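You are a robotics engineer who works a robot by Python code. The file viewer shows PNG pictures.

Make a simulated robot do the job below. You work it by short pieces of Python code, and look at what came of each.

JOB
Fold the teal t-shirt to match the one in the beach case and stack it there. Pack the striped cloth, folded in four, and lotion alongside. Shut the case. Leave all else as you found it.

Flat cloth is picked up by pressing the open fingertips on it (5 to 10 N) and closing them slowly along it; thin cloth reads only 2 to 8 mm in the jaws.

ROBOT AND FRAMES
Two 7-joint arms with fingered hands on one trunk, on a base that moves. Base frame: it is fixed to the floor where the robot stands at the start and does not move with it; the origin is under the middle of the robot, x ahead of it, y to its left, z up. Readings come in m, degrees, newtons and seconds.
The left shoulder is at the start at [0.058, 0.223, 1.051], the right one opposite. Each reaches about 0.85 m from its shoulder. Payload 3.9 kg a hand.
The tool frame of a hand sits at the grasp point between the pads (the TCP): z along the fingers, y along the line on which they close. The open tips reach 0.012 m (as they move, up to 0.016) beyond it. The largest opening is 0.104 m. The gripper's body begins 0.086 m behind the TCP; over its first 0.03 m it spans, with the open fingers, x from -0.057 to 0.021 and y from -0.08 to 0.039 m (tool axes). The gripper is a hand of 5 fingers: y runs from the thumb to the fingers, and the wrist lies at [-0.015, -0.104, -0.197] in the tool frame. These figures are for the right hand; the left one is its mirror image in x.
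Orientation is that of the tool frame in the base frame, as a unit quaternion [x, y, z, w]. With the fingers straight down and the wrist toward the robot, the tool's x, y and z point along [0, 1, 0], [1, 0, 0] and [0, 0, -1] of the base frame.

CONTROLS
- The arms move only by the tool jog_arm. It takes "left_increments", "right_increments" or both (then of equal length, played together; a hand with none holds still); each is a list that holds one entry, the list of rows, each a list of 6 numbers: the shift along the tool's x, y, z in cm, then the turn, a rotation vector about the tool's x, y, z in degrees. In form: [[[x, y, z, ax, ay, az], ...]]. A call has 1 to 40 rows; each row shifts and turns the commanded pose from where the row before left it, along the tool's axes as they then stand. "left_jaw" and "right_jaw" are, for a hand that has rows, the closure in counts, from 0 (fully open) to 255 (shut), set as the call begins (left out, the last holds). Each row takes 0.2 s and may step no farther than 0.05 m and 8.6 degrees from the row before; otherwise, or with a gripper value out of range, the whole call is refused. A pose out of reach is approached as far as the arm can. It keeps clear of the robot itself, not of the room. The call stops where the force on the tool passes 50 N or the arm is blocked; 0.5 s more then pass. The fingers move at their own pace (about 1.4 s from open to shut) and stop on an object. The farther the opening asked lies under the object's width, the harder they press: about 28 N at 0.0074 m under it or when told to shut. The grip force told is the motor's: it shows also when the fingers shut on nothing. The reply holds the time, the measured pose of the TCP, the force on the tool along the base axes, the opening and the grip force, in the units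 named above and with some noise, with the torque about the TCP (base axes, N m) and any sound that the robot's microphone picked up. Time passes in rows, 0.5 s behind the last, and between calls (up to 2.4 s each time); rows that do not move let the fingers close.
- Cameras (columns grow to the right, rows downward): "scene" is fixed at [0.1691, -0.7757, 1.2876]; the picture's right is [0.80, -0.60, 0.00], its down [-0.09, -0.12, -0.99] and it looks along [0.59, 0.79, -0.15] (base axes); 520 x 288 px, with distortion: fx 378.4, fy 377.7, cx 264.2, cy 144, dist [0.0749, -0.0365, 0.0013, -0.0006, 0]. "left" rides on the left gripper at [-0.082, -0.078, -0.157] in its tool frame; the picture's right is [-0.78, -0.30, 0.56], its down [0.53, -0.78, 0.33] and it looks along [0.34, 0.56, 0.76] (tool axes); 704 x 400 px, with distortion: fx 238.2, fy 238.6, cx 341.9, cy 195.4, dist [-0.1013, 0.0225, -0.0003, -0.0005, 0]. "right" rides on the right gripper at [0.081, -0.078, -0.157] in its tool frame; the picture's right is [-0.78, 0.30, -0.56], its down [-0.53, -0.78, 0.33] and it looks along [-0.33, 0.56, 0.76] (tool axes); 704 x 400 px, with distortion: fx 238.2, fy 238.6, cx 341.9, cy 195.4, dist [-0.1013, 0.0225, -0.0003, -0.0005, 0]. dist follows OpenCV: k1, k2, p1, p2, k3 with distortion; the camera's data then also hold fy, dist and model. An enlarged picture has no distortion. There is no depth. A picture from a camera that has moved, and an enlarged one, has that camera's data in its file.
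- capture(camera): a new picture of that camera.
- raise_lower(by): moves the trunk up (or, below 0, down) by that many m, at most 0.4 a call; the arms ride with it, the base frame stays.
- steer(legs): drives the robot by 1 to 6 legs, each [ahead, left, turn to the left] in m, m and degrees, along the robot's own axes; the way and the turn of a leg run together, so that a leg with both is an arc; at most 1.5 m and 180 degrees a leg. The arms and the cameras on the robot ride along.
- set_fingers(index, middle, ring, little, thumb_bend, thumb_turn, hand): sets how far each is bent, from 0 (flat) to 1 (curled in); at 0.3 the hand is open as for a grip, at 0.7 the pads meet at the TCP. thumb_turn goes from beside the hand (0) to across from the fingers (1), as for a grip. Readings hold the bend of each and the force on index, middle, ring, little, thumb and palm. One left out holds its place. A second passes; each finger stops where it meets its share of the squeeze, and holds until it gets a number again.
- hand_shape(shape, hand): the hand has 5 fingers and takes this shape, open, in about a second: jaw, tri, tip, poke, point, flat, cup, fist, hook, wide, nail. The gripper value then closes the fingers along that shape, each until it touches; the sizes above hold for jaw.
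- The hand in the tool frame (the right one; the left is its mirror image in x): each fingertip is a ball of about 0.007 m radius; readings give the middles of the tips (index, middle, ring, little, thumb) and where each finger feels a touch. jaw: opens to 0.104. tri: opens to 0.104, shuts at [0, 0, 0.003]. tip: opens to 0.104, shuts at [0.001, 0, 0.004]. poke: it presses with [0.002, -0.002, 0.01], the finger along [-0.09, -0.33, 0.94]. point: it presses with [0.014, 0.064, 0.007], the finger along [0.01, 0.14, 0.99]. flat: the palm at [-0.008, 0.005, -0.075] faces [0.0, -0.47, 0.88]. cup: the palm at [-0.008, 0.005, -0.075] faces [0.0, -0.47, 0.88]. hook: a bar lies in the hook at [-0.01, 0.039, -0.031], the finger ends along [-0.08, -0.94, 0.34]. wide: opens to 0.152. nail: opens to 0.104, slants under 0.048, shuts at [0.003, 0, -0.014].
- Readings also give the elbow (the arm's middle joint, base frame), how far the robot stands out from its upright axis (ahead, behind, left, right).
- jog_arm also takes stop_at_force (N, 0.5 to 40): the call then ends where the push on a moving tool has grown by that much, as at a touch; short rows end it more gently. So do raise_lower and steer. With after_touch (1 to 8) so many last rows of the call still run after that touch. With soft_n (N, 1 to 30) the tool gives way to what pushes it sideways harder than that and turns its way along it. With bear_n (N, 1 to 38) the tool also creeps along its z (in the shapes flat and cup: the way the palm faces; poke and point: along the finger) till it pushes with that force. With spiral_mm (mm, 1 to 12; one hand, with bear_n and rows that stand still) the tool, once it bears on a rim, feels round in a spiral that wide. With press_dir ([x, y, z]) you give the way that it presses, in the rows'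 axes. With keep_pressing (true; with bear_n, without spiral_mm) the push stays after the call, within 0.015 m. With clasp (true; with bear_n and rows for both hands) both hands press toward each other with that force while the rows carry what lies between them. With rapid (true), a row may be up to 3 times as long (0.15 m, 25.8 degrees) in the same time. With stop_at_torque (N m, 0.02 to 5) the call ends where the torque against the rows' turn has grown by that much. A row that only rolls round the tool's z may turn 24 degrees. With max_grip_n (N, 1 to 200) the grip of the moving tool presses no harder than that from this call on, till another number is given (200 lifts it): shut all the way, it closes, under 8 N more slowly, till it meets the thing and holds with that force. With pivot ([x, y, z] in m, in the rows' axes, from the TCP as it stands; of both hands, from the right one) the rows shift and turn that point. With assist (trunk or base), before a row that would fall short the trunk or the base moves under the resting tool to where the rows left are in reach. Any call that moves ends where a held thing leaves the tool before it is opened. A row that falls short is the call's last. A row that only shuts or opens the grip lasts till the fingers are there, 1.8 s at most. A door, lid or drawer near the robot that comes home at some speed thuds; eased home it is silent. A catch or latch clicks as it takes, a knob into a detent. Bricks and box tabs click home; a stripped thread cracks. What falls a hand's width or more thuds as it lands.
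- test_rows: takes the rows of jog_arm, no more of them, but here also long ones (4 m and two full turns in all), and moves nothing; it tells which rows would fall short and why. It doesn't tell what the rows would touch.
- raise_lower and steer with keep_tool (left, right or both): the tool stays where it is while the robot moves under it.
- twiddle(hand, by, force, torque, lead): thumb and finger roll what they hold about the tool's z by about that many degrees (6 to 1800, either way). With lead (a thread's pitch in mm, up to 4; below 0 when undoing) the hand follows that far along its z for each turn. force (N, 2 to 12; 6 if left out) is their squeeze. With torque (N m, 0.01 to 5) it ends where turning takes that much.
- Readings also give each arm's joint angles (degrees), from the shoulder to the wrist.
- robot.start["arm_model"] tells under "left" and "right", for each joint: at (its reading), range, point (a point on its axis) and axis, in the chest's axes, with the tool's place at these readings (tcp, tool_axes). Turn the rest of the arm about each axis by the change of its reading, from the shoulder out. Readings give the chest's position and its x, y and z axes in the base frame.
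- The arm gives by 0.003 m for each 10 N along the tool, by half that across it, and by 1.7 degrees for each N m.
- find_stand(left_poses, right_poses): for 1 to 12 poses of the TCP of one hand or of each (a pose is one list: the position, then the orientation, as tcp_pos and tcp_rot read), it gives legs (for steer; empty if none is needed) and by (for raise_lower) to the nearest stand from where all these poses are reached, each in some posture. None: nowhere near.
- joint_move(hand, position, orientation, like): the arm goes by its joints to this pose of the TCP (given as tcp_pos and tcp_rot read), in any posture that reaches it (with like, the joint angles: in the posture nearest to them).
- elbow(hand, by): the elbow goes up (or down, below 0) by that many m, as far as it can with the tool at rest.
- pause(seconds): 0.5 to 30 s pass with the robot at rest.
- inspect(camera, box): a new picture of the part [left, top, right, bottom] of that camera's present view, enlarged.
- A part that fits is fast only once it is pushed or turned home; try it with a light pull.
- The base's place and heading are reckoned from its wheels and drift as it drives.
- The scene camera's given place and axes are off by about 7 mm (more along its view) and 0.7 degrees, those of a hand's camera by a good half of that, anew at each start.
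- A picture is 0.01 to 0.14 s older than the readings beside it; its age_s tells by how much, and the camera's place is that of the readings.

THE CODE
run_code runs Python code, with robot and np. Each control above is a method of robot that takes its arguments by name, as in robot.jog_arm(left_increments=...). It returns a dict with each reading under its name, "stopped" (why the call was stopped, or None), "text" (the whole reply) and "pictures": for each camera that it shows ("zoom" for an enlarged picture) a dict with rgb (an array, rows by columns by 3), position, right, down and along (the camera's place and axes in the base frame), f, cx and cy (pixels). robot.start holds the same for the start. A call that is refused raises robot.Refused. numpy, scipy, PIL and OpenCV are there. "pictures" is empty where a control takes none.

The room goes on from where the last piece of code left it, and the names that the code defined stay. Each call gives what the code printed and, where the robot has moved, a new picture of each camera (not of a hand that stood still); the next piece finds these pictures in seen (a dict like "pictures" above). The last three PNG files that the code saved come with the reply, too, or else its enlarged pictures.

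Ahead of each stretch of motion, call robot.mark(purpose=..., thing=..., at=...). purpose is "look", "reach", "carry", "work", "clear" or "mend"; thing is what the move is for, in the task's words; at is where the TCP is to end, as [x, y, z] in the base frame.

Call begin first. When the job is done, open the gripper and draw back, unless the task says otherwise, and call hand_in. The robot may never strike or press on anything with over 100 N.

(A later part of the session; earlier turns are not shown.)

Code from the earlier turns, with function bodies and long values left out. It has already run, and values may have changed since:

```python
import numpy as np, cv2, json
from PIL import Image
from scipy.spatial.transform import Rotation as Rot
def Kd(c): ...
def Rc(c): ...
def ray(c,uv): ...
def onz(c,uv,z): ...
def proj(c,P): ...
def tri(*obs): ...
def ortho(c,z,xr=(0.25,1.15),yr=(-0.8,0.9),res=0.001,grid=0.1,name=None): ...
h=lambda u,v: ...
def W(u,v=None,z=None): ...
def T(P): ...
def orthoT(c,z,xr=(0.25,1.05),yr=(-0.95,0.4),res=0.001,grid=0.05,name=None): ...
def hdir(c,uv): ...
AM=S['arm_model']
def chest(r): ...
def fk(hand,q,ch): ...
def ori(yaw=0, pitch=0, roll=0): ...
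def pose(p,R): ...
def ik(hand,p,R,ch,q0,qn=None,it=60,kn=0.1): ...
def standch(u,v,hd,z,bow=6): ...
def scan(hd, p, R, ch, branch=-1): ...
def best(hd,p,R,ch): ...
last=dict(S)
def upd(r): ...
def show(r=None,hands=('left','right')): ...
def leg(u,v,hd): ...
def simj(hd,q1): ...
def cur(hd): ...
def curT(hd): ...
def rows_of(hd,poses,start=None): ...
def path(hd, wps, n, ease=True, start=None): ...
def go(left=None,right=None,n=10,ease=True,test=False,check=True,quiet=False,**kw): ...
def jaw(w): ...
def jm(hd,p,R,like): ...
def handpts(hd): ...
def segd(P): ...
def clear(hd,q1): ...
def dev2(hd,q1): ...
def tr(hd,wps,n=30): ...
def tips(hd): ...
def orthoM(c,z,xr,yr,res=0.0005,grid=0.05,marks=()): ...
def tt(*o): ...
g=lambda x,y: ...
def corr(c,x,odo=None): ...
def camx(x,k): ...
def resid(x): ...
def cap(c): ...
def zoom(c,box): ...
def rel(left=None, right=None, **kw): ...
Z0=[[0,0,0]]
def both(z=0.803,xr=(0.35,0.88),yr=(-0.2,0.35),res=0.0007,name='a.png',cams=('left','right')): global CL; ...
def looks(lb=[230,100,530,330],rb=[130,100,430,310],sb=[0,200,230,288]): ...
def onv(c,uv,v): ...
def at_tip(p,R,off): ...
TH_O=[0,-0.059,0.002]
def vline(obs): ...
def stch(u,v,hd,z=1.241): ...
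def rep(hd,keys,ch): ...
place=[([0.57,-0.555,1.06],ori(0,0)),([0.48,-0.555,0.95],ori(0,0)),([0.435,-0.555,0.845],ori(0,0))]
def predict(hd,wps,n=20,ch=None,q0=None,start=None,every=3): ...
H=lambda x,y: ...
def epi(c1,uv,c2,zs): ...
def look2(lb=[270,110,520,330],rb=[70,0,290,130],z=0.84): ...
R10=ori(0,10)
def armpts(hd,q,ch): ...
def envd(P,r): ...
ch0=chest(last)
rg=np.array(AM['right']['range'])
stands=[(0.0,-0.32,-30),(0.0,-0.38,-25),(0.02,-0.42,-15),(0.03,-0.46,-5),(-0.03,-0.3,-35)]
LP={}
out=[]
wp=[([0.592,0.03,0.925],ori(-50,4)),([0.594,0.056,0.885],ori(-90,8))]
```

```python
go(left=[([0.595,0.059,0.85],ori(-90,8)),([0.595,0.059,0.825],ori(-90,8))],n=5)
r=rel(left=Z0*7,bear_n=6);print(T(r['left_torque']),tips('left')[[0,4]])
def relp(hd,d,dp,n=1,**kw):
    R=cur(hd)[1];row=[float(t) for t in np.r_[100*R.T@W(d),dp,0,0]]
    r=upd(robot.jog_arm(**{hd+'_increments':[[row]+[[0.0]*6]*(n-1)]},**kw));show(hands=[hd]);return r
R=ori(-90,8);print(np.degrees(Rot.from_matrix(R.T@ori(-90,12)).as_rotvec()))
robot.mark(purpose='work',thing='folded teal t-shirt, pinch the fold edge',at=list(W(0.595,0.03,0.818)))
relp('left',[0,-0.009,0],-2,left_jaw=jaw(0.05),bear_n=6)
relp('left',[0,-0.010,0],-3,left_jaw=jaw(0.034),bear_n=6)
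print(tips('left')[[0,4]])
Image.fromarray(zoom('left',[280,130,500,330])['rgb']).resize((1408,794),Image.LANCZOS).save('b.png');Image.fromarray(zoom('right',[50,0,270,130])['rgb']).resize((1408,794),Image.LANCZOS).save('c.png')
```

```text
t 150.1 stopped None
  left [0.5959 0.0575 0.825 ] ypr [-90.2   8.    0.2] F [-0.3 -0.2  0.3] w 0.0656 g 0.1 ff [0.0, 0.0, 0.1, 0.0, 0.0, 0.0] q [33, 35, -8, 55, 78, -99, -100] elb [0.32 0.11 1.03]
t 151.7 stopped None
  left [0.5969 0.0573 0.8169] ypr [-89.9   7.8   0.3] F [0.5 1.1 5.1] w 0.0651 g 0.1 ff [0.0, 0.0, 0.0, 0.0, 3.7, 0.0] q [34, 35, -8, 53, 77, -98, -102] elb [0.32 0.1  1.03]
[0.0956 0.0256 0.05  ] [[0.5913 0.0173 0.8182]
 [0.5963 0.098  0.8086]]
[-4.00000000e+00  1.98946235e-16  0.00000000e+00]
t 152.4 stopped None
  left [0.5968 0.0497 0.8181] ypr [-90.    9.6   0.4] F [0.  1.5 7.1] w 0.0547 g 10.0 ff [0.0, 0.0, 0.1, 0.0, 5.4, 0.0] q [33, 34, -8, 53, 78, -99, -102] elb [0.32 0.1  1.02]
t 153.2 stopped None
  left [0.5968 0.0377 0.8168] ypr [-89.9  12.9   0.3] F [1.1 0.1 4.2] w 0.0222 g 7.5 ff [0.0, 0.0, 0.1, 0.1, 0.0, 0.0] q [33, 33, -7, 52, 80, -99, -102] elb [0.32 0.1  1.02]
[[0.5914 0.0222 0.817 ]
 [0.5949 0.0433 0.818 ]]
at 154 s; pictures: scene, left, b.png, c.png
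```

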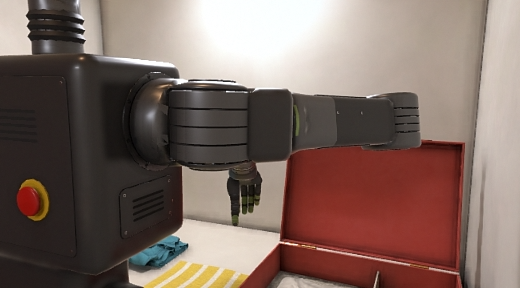

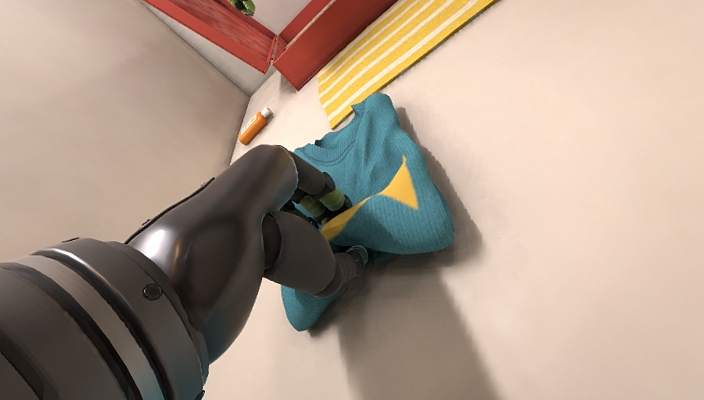

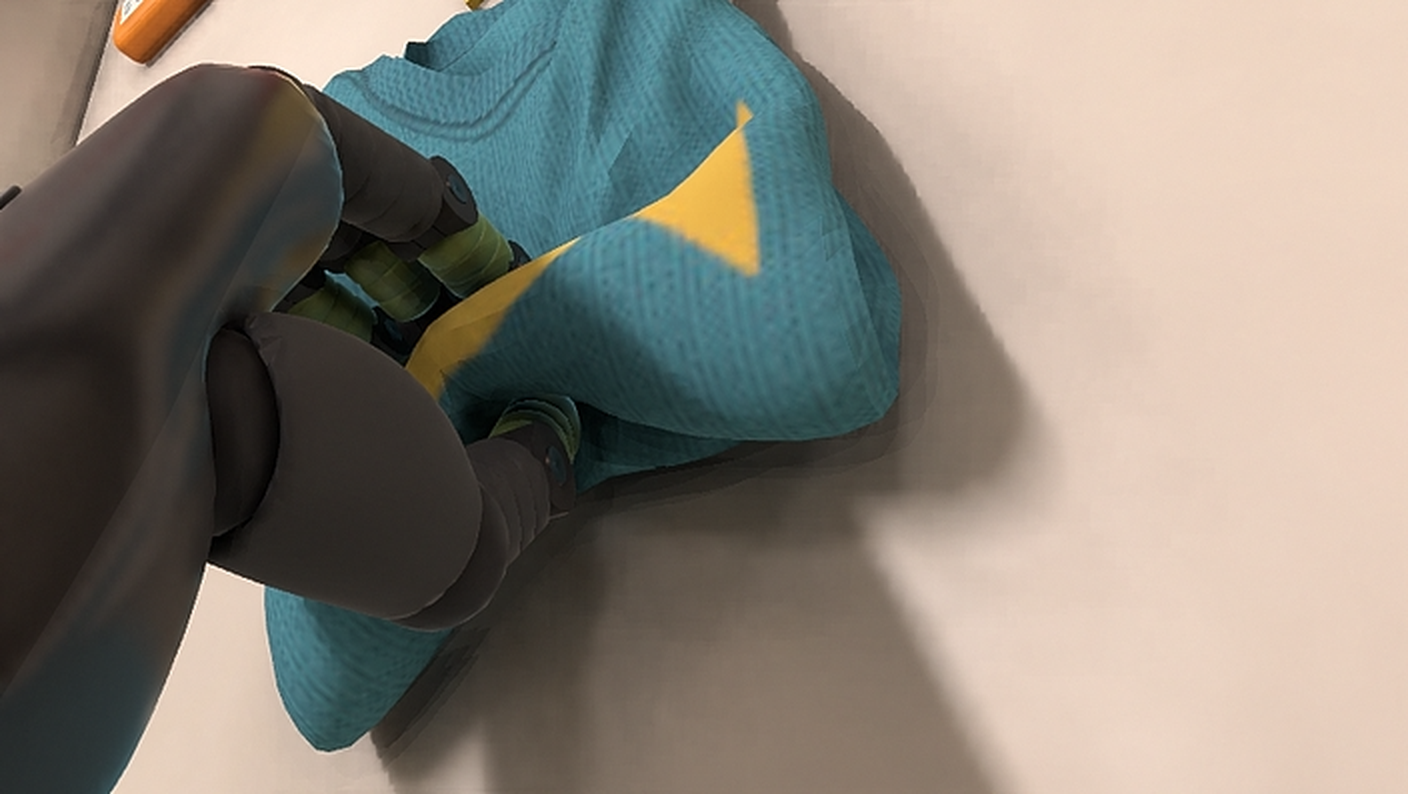

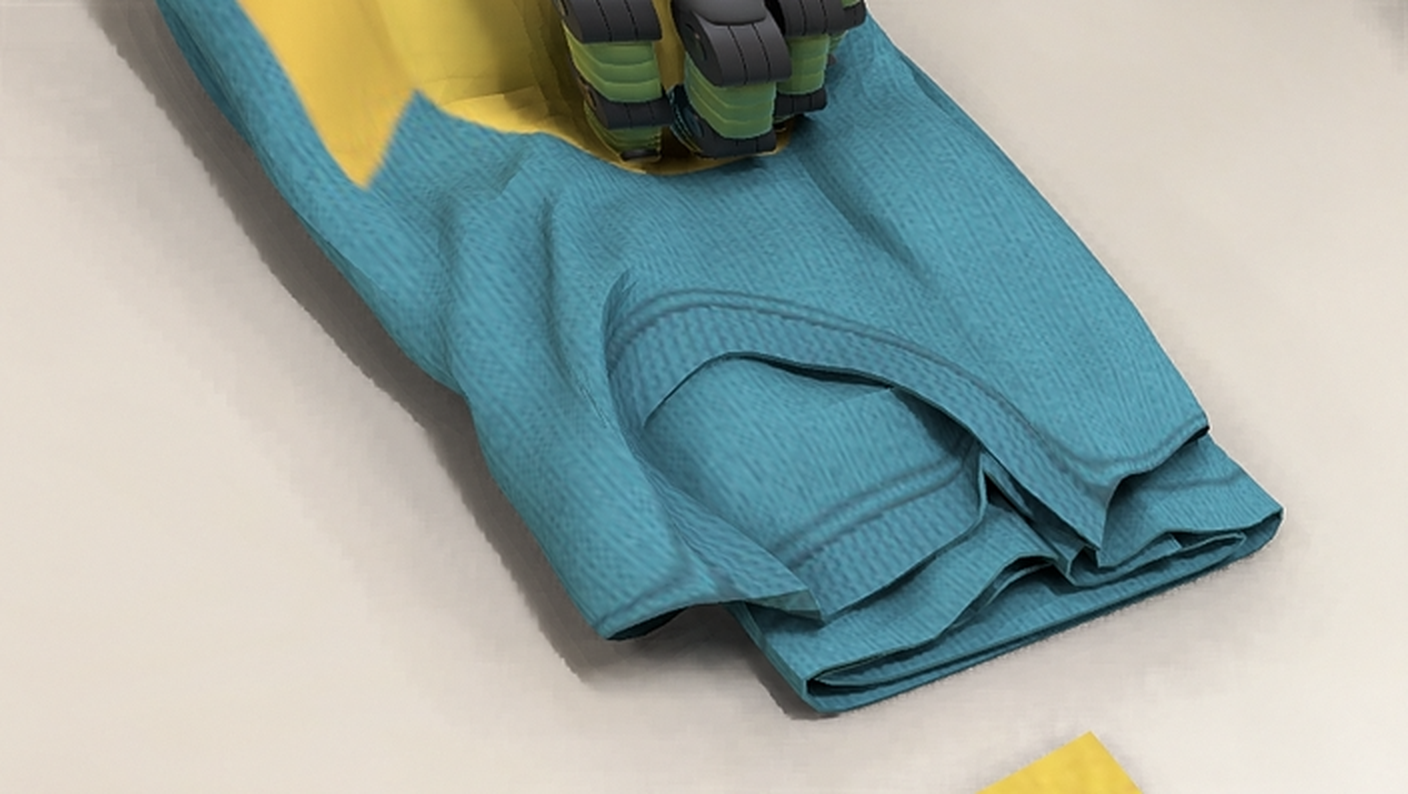

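```python
relp('left',[0,-0.003,0],-2,n=3,left_jaw=255,bear_n=5)
print(last['left_fingertips'])
robot.mark(purpose='carry',thing='folded teal t-shirt',at=list(W(0.435,-0.555,0.85)))
go(left=[([0.596,0.031,0.84],ori(-90,15)),([0.596,0.012,0.89],ori(-90,13)),([0.596,-0.015,0.93],ori(-90,10))],n=8)
Image.fromarray(zoom('left',[250,100,530,380])['rgb']).resize((1408,794),Image.LANCZOS).save('b.png');Image.fromarray(zoom('right',[30,0,290,150])['rgb']).resize((1408,794),Image.LANCZOS).save('c.png')
```

```text
t 157.2 stopped None
  left [0.595  0.0348 0.8182] ypr [-90.   15.2   0.3] F [ 1.4 -1.4  6. ] w 0.0063 g 27.5 ff [0.1, 0.1, 0.1, 0.0, 0.1, 0.0] q [34, 33, -6, 50, 81, -100, -104] elb [0.32 0.09 1.02]
[[-0.0054, 0.0102, 0.0034], [0.0107, 0.0092, 0.0032], [0.0281, 0.0058, 0.001], [0.042, 0.0053, -0.0111], [-0.001, -0.0082, 0.0009]]
t 159.3 stopped None
  left [ 0.5969 -0.0163  0.9241] ypr [-90.2   9.8  -0.2] F [-0.5 -0.9  0.1] w 0.001 g 28.0 ff [0.0, 0.0, 0.1, 0.0, 0.0, 0.0] q [34, 36, -9, 76, 85, -102, -78] elb [0.32 0.1  1.03]
at 160 s; pictures: scene, left, b.png, c.png
```

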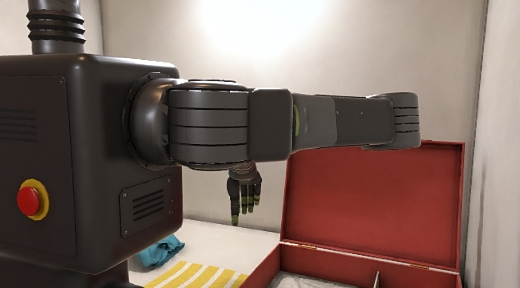

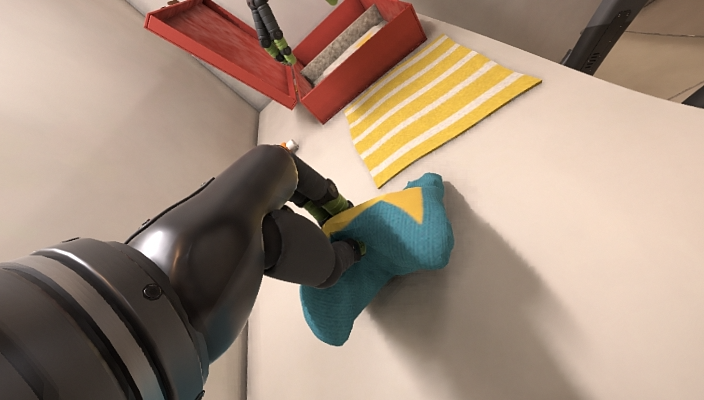

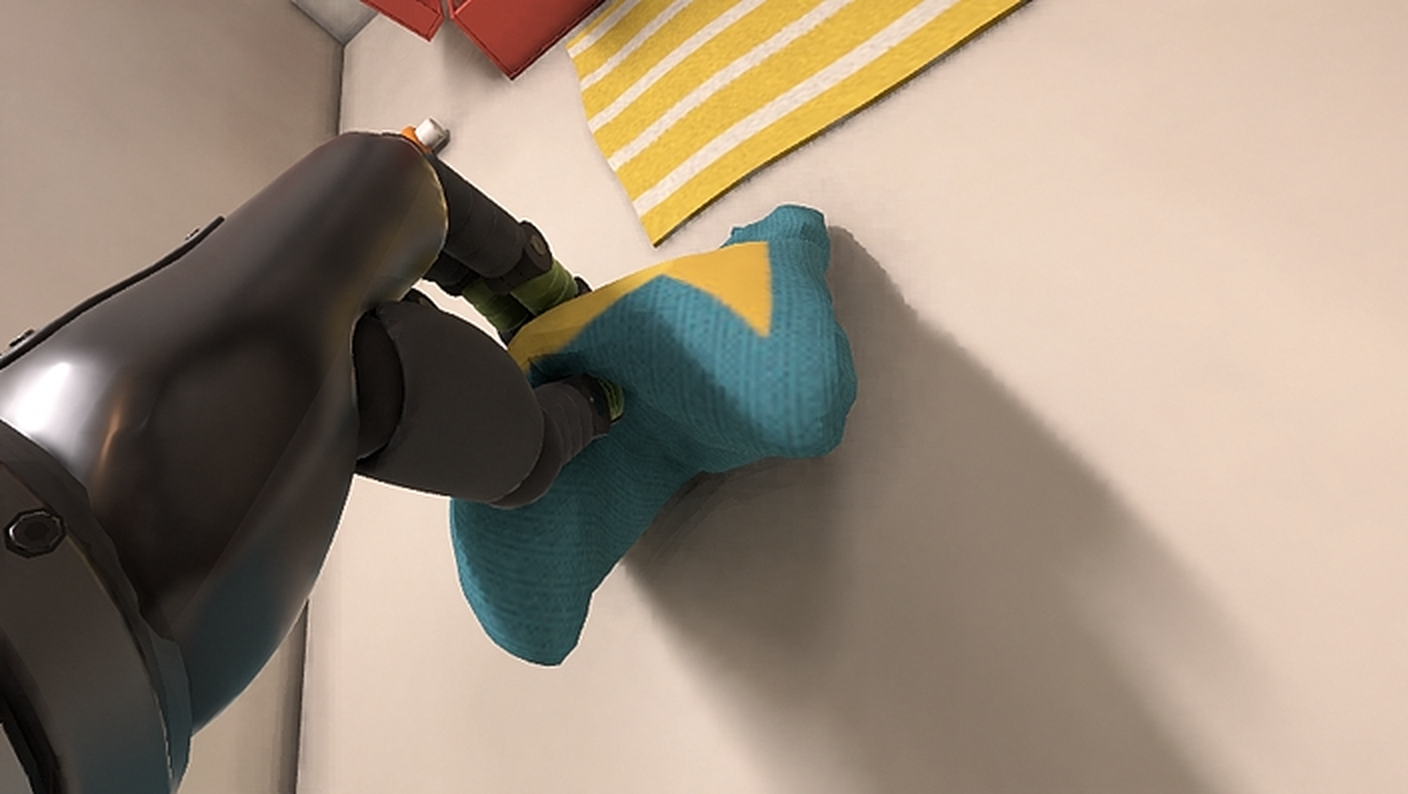

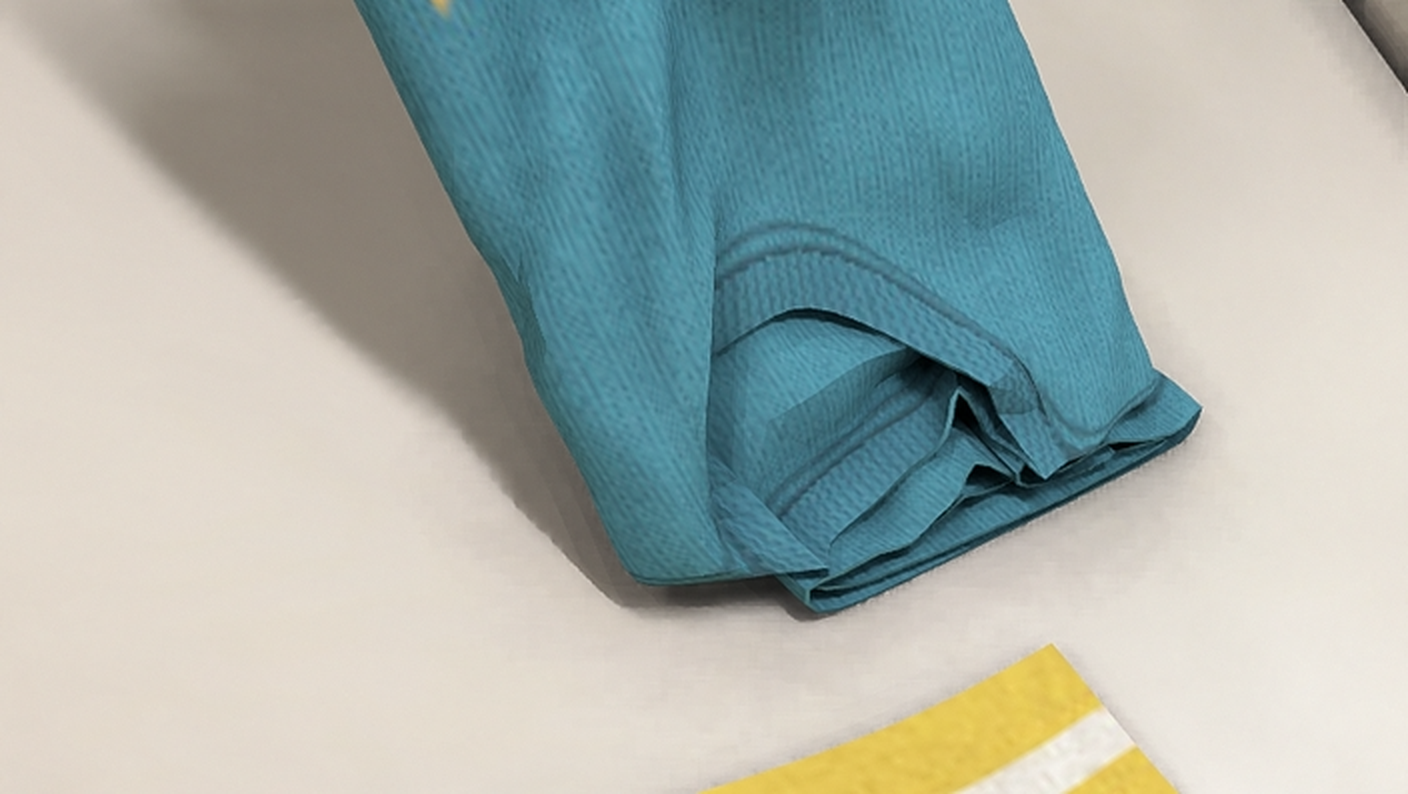

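```python
go(left=[([0.596,-0.05,0.985],ori(-90,8)),([0.59,-0.07,1.04],ori(-80,5)),([0.56,-0.09,1.075],ori(-50,3))],n=14)
Image.fromarray(zoom('left',[250,100,530,380])['rgb']).resize((1408,794),Image.LANCZOS).save('b.png');Image.fromarray(zoom('right',[0,0,290,160])['rgb']).resize((1408,794),Image.LANCZOS).save('c.png')
```

```text
t 165.3 stopped None
  left [ 0.5597 -0.0892  1.0781] ypr [-50.    2.8  -0. ] F [ 0.2  0.1 -0.3] w 0.0 g 27.3 ff [0.1, 0.1, 0.0, 0.0, 0.0, 0.0] q [39, 45, -14, 119, 74, -93, -6] elb [0.31 0.14 1.07]
at 166 s; pictures: scene, left, b.png, c.png
```

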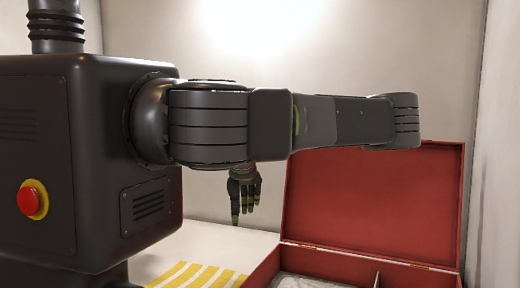

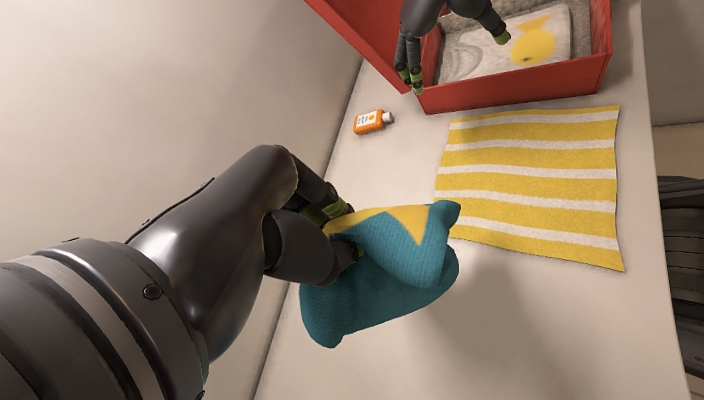

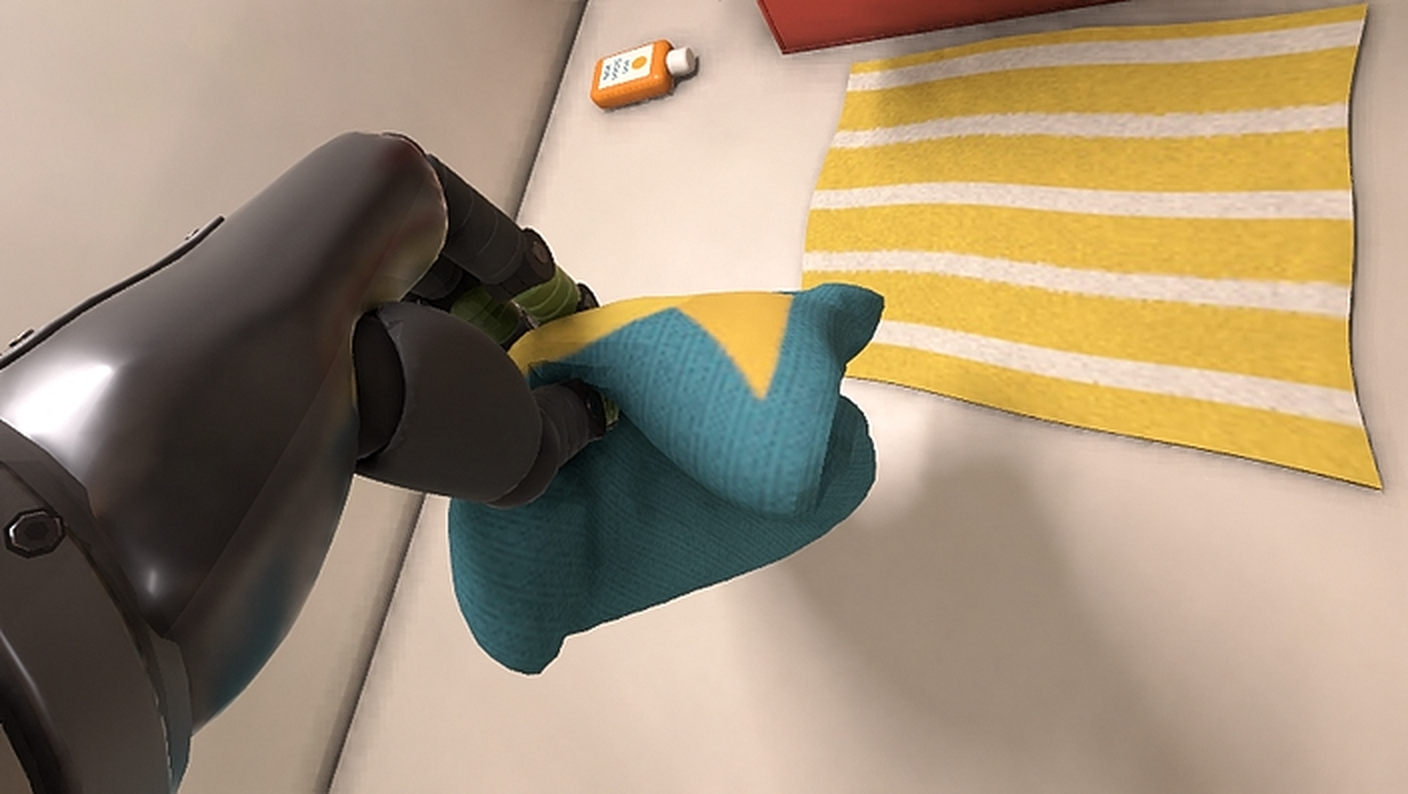

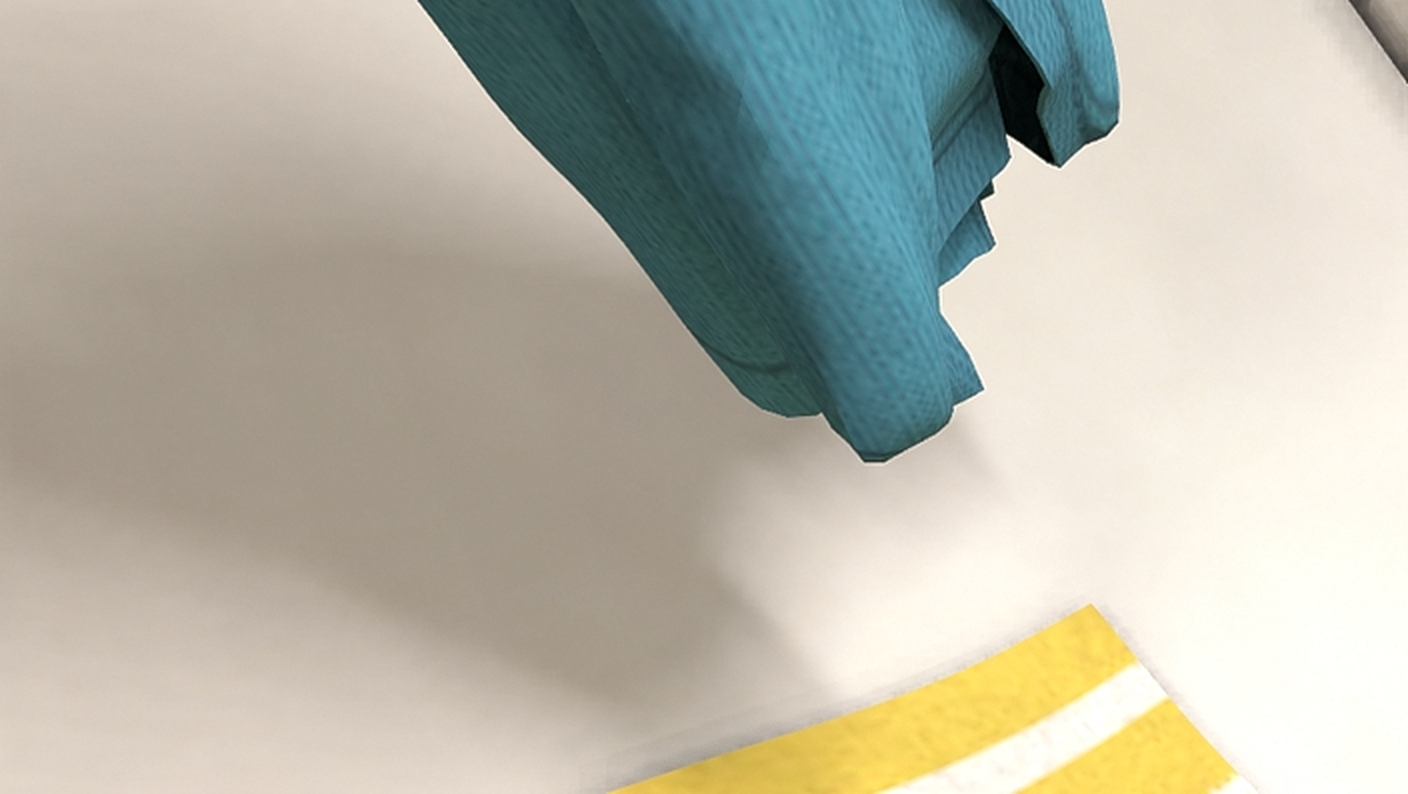

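```python
x,y,a=last['robot x, y, heading'];st0=np.r_[T([x,y,0])[:2],a-30];print(st0)
ch0=chest(last)
stands=[(u,v,hh) for u in(0.06,0.0,-0.04) for v in(-0.26,-0.30,-0.34) for hh in(-20,-28,-35)]
LP={}
for st in stands:
    ch=stch(*st);A=[best('left',p,R,ch) for p,R in (place[0],place[2])]
    if all(A) and min(a[0] for a in A)>14 and min(a[1][3] for a in A)>35: LP[st]=([armpts('left',a[1],ch) for a in A],round(min(a[0] for a in A)))
parks=[]
for p in ([0.47,-0.56,0.94],[0.47,-0.60,0.94],[0.44,-0.60,0.94],[0.50,-0.58,0.96],[0.44,-0.55,0.94]):
  for yw,pt in((0,-10),(-15,-10),(0,0),(15,0),(15,-15)):
    for m,q,e in scan('right',W(p),ori(yw,pt),ch0):
        qf=q.copy();qf[4]-=180;qf[5]*=-1;qf[6]-=180
        mf=min((qf-rg[:,0]).min(),(rg[:,1]-qf).min())
        if mf<2 or e[2]>1.1: continue
        d0=min(envd(*armpts('right',qf,ch0)).values())
        if d0>0.025: parks.append((p,yw,pt,qf,d0))
out=[]
for p,yw,pt,qf,d0 in parks:
    for st in LP:
        P,r=armpts('right',qf,stch(*st));d1=min(envd(P,r).values())
        d2=min((np.linalg.norm(P[:,None]-Q[None],axis=2)-r[:,None]-s_[None]).min() for Q,s_ in LP[st][0])
        out.append((round(min(d0+0.02,d1,d2-0.02),3),st,LP[st][1],p,yw,pt,qf.round().tolist(),round(d0,2),round(d1,2),round(d2,2)))
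out.sort(key=lambda x:-x[0])
for o in out[:14]: print(*o)
print([(round(min(((q-[0,0,0,0,180,0,180])*[1,1,1,1,1,-1,1]-rg[:,0]).min(),99)),q.round().tolist(),e.round(2).tolist()) for m,q,e in scan('right',cur('right')[0],cur('right')[1],ch0) if m>0][::2])
```

```text
[ 0.1412 -0.3058 -0.1   ]
0.084 (0.0, -0.26, -35) 27 [0.5, -0.58, 0.96] 0 0 [3.0, 29.0, 3.0, 138.0, -154.0, 100.0, -161.0] 0.06 0.1 0.13
0.084 (-0.04, -0.26, -35) 29 [0.5, -0.58, 0.96] 0 0 [3.0, 29.0, 3.0, 138.0, -154.0, 100.0, -161.0] 0.06 0.1 0.17
0.084 (-0.04, -0.3, -28) 27 [0.5, -0.58, 0.96] 0 0 [3.0, 29.0, 3.0, 138.0, -154.0, 100.0, -161.0] 0.06 0.09 0.13
0.084 (0.0, -0.26, -35) 27 [0.5, -0.58, 0.96] 0 0 [3.0, 36.0, -0.0, 138.0, -151.0, 96.0, -154.0] 0.06 0.1 0.13
0.084 (-0.04, -0.26, -35) 29 [0.5, -0.58, 0.96] 0 0 [3.0, 36.0, -0.0, 138.0, -151.0, 96.0, -154.0] 0.06 0.1 0.17
0.084 (-0.04, -0.3, -28) 27 [0.5, -0.58, 0.96] 0 0 [3.0, 36.0, -0.0, 138.0, -151.0, 96.0, -154.0] 0.06 0.09 0.13
0.076 (0.0, -0.3, -28) 26 [0.5, -0.58, 0.96] 0 0 [3.0, 29.0, 3.0, 138.0, -154.0, 100.0, -161.0] 0.06 0.09 0.1
0.076 (0.0, -0.3, -28) 26 [0.5, -0.58, 0.96] 0 0 [3.0, 36.0, -0.0, 138.0, -151.0, 96.0, -154.0] 0.06 0.09 0.1
0.075 (0.0, -0.26, -35) 27 [0.5, -0.58, 0.96] 0 -10 [12.0, 27.0, 1.0, 132.0, -151.0, 112.0, -161.0] 0.06 0.1 0.13
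0.075 (0.0, -0.3, -28) 26 [0.5, -0.58, 0.96] 0 -10 [12.0, 27.0, 1.0, 132.0, -151.0, 112.0, -161.0] 0.06 0.09 0.1
0.075 (-0.04, -0.26, -35) 29 [0.5, -0.58, 0.96] 0 -10 [12.0, 27.0, 1.0, 132.0, -151.0, 112.0, -161.0] 0.06 0.1 0.16
0.075 (-0.04, -0.3, -28) 27 [0.5, -0.58, 0.96] 0 -10 [12.0, 27.0, 1.0, 132.0, -151.0, 112.0, -161.0] 0.06 0.09 0.13
0.075 (0.0, -0.26, -35) 27 [0.5, -0.58, 0.96] 0 -10 [12.0, 34.0, -3.0, 132.0, -146.0, 109.0, -155.0] 0.06 0.1 0.13
0.075 (0.0, -0.3, -28) 26 [0.5, -0.58, 0.96] 0 -10 [12.0, 34.0, -3.0, 132.0, -146.0, 109.0, -155.0] 0.06 0.09 0.1
[(0, [29.0, 6.0, -30.0, 123.0, 16.0, -111.0, 18.0], [0.32, -0.55, 0.96]), (10, [36.0, 17.0, -39.0, 123.0, 26.0, -106.0, 31.0], [0.35, -0.61, 0.99]), (19, [45.0, 26.0, -51.0, 123.0, 35.0, -99.0, 43.0], [0.38, -0.66, 1.04]), (26, [57.0, 32.0, -64.0, 123.0, 42.0, -91.0, 53.0], [0.4, -0.69, 1.09]), (32, [70.0, 36.0, -78.0, 123.0, 48.0, -83.0, 62.0], [0.42, -0.7, 1.15]), (35, [84.0, 37.0, -94.0, 123.0, 51.0, -74.0, 70.0], [0.43, -0.71, 1.21]), (38, [97.0, 35.0, -109.0, 123.0, 54.0, -64.0, 78.0], [0.43, -0.7, 1.27]), (24, [110.0, 29.0, -123.0, 123.0, 56.0, -54.0, 86.0], [0.44, -0.67, 1.33]), (11, [120.0, 21.0, -136.0, 123.0, 55.0, -43.0, 96.0], [0.43, -0.63, 1.38]), (1, [128.0, 12.0, -146.0, 123.0, 51.0, -32.0, 109.0], [0.42, -0.58, 1.43]), (-18, [21.0, -11.0, -18.0, 123.0, -2.0, -114.0, -4.0], [0.29, -0.46, 0.95])]
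at 166 s; pictures: none, as the robot has not moved
```

```python
def jpath(hd,q1,ch=None):
    q0=np.array(last[hd+'_joint angles']);ch=chest(last) if ch is None else ch;mins={}
    for s in np.linspace(0,1,15):
        for k,v in envd(*armpts(hd,q0+(np.array(q1)-q0)*s,ch)).items(): mins[k]=round(float(min(mins.get(k,9),v)),3)
    return mins
pk=[0.50,-0.58,0.97]
q,e,pts=ik('right',W(pk),ori(),chest(last),[3,33,2,138,-152,98,-157]);print(q.round(),e,jpath('right',q))
simj('right',q)
```

```text
[   5.   33.    2.  139. -151.  100. -156.] 4.1838979745379353e-16 {'lid': 0.067, 'box': 0.074, 'tab': 0.123, 'wall': 0.101}
  tcp [ 0.54 -0.36  0.98] elb [ 0.43 -0.7   1.23] wr [ 0.47 -0.41  1.19]
  tcp [ 0.53 -0.33  0.99] elb [ 0.43 -0.7   1.18] wr [ 0.45 -0.4   1.19]
  tcp [ 0.53 -0.32  1.01] elb [ 0.41 -0.7   1.14] wr [ 0.45 -0.41  1.2 ]
  tcp [ 0.53 -0.33  1.02] elb [ 0.39 -0.7   1.1 ] wr [ 0.44 -0.42  1.21]
  tcp [ 0.54 -0.35  1.03] elb [ 0.36 -0.7   1.06] wr [ 0.44 -0.45  1.21]
  tcp [ 0.54 -0.39  1.02] elb [ 0.33 -0.7   1.03] wr [ 0.44 -0.48  1.2 ]
  tcp [ 0.54 -0.45  1.01] elb [ 0.29 -0.7   1.  ] wr [ 0.43 -0.52  1.19]
  tcp [ 0.53 -0.51  0.99] elb [ 0.24 -0.7   0.98] wr [ 0.42 -0.56  1.18]
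  tcp [ 0.5  -0.58  0.97] elb [ 0.19 -0.71  0.97] wr [ 0.4  -0.6   1.17]
at 166 s; pictures: none, as the robot has not moved
```

```python
robot.mark(purpose='clear',thing='right arm, out of the way of the teal t-shirt',at=list(W(pk)))
try:
    jm('right',pk,ori(),q)
except robot.Refused as e:
    print(e)
    r=upd(robot.elbow(hand='right',by=-0.2));show(hands=['right'])
    predict('right',[(pk,ori())],8)
st1=np.array([-0.005,-0.29,-30])
for s in np.linspace(0,1,6):
    ch=stch(*(st0+(st1-st0)*s));print({k:round(float(v),2) for k,v in envd(*armpts('right',last['right_joint angles'],ch)).items()},T(fk('left',last['left_joint angles'],ch)[0]))
```

```text
t 169.7 stopped None
  right [ 0.4993 -0.5809  0.9699] ypr [-0.   0.1  0.1] F [ 0.1 -0.3 -0.1] w 0.095 g 0.0 ff [0.0, 0.0, 0.0, 0.1, 0.0, 0.1] q [5, 38, -1, 139, -149, 98, -152] elb [ 0.2  -0.73  0.99]
{'lid': 0.1, 'box': 0.08, 'tab': 0.15, 'wall': 0.08} [ 0.5582 -0.0906  1.0806]
{'lid': 0.16, 'box': 0.08, 'tab': 0.15, 'wall': 0.08} [ 0.5491 -0.1321  1.0806]
{'lid': 0.22, 'box': 0.08, 'tab': 0.15, 'wall': 0.08} [ 0.5353 -0.1754  1.0806]
{'lid': 0.28, 'box': 0.08, 'tab': 0.15, 'wall': 0.09} [ 0.5165 -0.22    1.0806]
{'lid': 0.35, 'box': 0.11, 'tab': 0.15, 'wall': 0.1} [ 0.4927 -0.2655  1.0806]
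{'lid': 0.43, 'box': 0.16, 'tab': 0.18, 'wall': 0.09} [ 0.4638 -0.3113  1.0806]
at 170 s; pictures: scene, right
```

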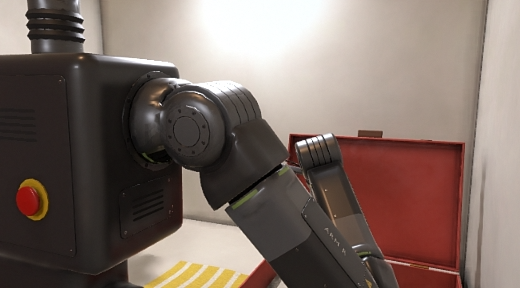

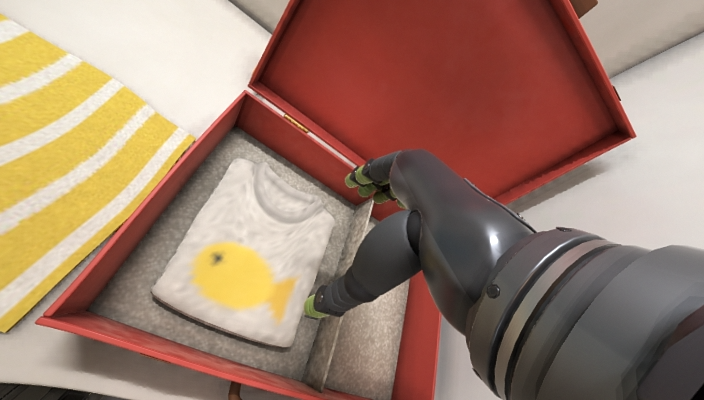

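```python
R4=cap('right');Z4=zoom('right',[130,130,380,370])
Image.fromarray(orthoM(R4,0.817,(0.33,0.7),(-0.86,-0.38),0.0005)).save('a.png')
robot.mark(purpose='carry',thing='folded teal t-shirt',at=list(W(0.435,-0.555,0.85)))
r=upd(robot.steer(legs=[leg(*st1)]));show();print(r['robot x, y, heading'],r['stands out'])
predict('left',[([0.50,-0.40,1.09],ori(-45,3)),([0.56,-0.555,1.08],ori(0,3)),([0.56,-0.555,1.0],ori(0,3)),([0.48,-0.555,0.92],ori(0,3)),([0.44,-0.555,0.85],ori(0,3))],24)
```

```text
t 173.9 stopped None
  left [ 0.4679 -0.3186  1.0774] ypr [-80.6   2.9   0.2] F [0.1 0.  0.1] w 0.0 g 27.9 ff [0.0, 0.0, 0.0, 0.0, 0.0, 0.1] q [39, 45, -14, 119, 74, -93, -6] elb [0.38 0.01 1.07]
  right [ 0.167  -0.7107  0.9693] ypr [-30.5  -0.    0. ] F [-0.5  0.4  0.3] w 0.095 g 0.1 ff [0.1, 0.0, 0.0, 0.1, 0.0, 0.0] q [5, 38, -1, 139, -149, 98, -152] elb [-0.18 -0.69  0.99]
[0.1449, -0.2491, -0.5] [0.478, 0.33, 0.53, 0.503]
   [ 0.48 -0.35  1.09] [45, 40, -21, 120, 59, -96, 13] elb [ 0.39 -0.03  1.07] err 0.0
   [ 0.5  -0.4   1.09] [51, 32, -30, 116, 43, -101, 29] elb [ 0.41 -0.08  1.08] err 0.0
   [ 0.52 -0.46  1.09] [59, 20, -38, 104, 28, -105, 42] elb [ 0.41 -0.15  1.09] err 0.0
   [ 0.55 -0.53  1.09] [66, 7, -44, 82, 15, -104, 54] elb [ 0.4  -0.24  1.12] err 0.0
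   [ 0.56 -0.56  1.07] [69, 0, -46, 69, 8, -105, 64] elb [ 0.38 -0.27  1.13] err 0.0
   [ 0.55 -0.56  0.98] [60, 1, -50, 69, 5, -98, 69] elb [ 0.37 -0.26  1.09] err 0.0
   [ 0.48 -0.56  0.92] [51, 0, -55, 78, 0, -101, 77] elb [ 0.34 -0.25  1.04] err 0.0
   [ 0.44 -0.56  0.85] [43, -1, -60, 76, -4, -97, 83] elb [ 0.31 -0.24  1.01] err 0.0
at 174 s; pictures: scene, right, left, a.png
```

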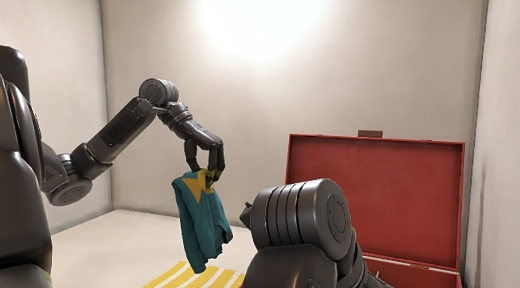

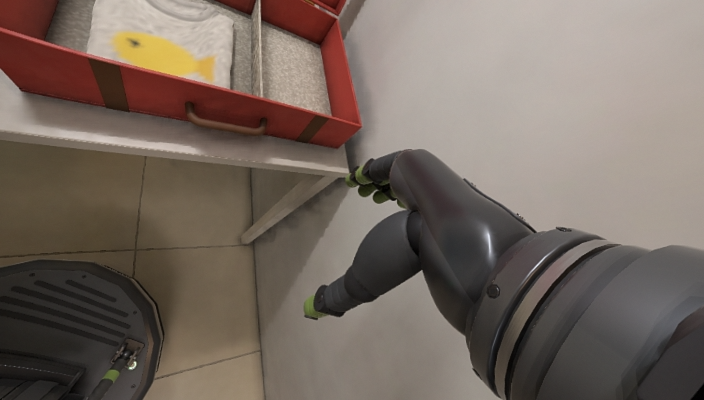

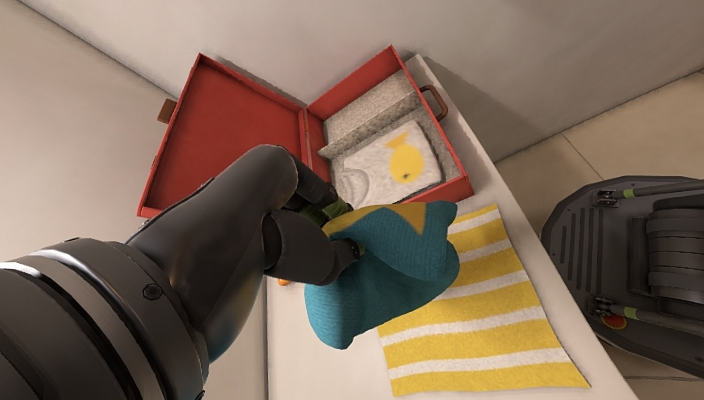

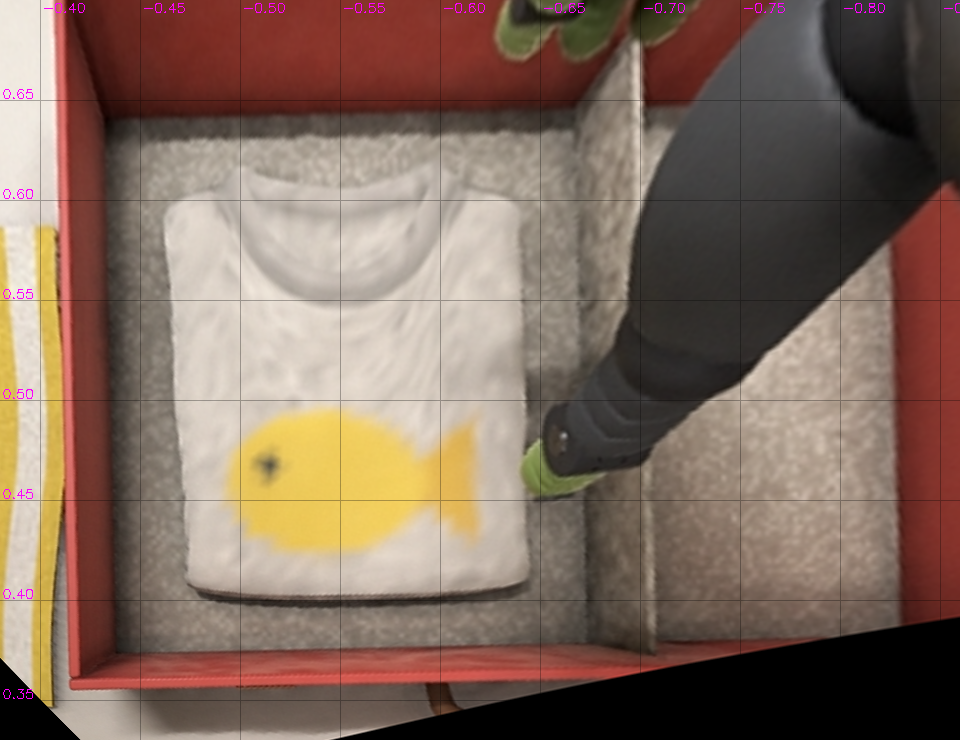

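```python
zs=zoom('scene',[120,140,300,285]);Image.fromarray(zs['rgb']).resize((1040,576),Image.LANCZOS).save('c.png')
L5,R5=cap('left'),cap('right')
a=orthoM(L5,0.817,(0.3,0.72),(-0.88,-0.36),0.0007);b=orthoM(R5,0.817,(0.3,0.72),(-0.88,-0.36),0.0007)
Image.fromarray(np.hstack([a,b])).save('a.png')
s=cap('scene')
print(proj(s,W(curT('left'))),[T(onz(s,(198,273),z)) for z in(0.86,0.88,0.9)])
print('eye',tt((L5,(405,176.5)),(R5,(134,44))))
```

```text
[[206.06013717 180.25913089]] [array([ 0.4569, -0.3009,  0.86  ]), array([ 0.4244, -0.3225,  0.88  ]), array([ 0.3918, -0.3441,  0.9   ])]
eye (array([ 0.4677, -0.5154,  0.8137]), [0.0026, 0.0026])
at 177 s; pictures: c.png, a.png
```

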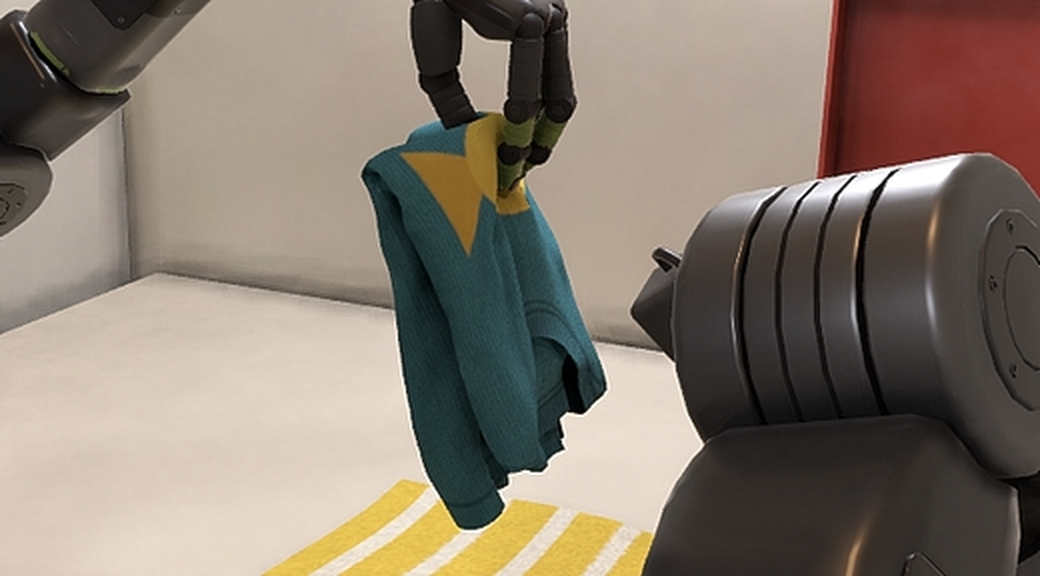

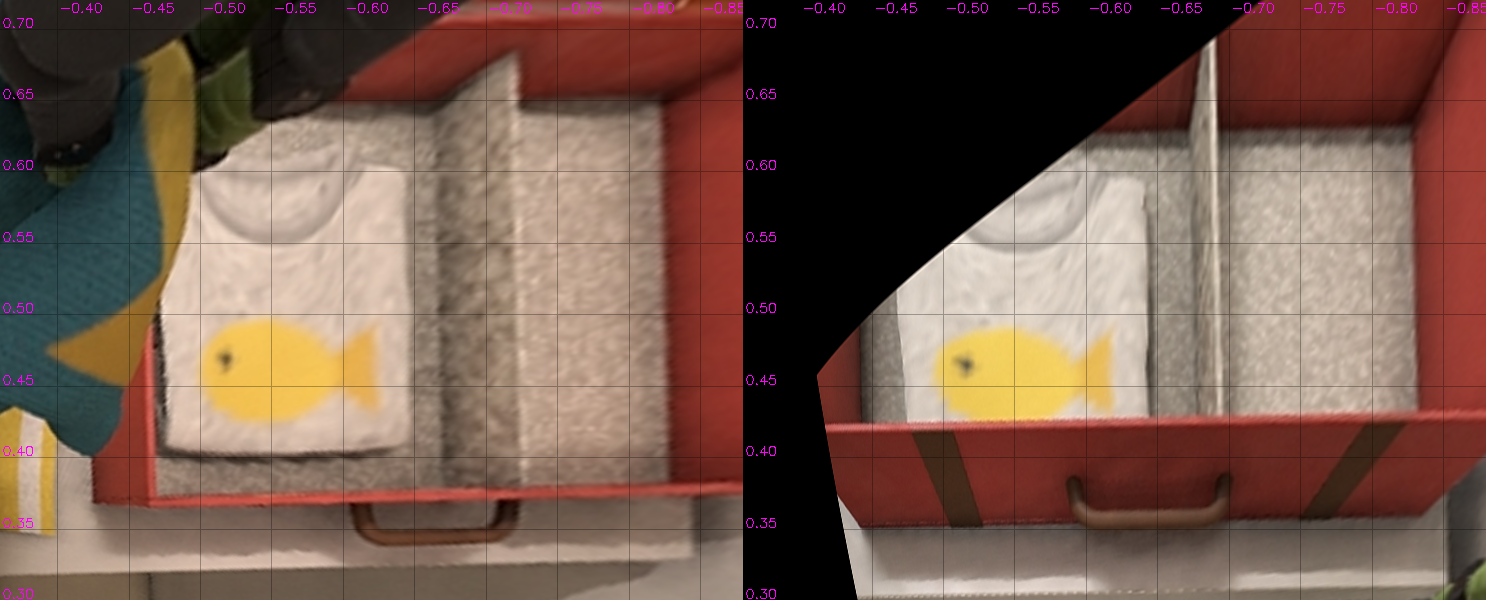

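```python
go(left=[([0.485,-0.36,1.11],ori(-58,4)),([0.53,-0.48,1.115],ori(-20,5)),([0.565,-0.555,1.09],ori(0,6)),([0.58,-0.558,1.04],ori(0,8))],n=20)
zs=zoom('scene',[270,150,470,288]);Image.fromarray(zs['rgb']).resize((1040,576),Image.LANCZOS).save('c.png')
Image.fromarray(np.hstack([zoom('left',[230,110,560,380])['rgb'],zoom('right',[60,0,360,170])['rgb']])).save('b.png')
```

```text
t 184.5 stopped None
  left [ 0.5817 -0.5571  1.0406] ypr [-0.   8.  -0.1] F [ 0.4 -0.2  0.2] w 0.0 g 28.2 ff [0.0, 0.0, 0.0, 0.1, 0.1, 0.0] q [71, 5, -59, 68, 15, -97, 73] elb [ 0.4  -0.25  1.14]
at 185 s; pictures: scene, left, c.png, b.png
```

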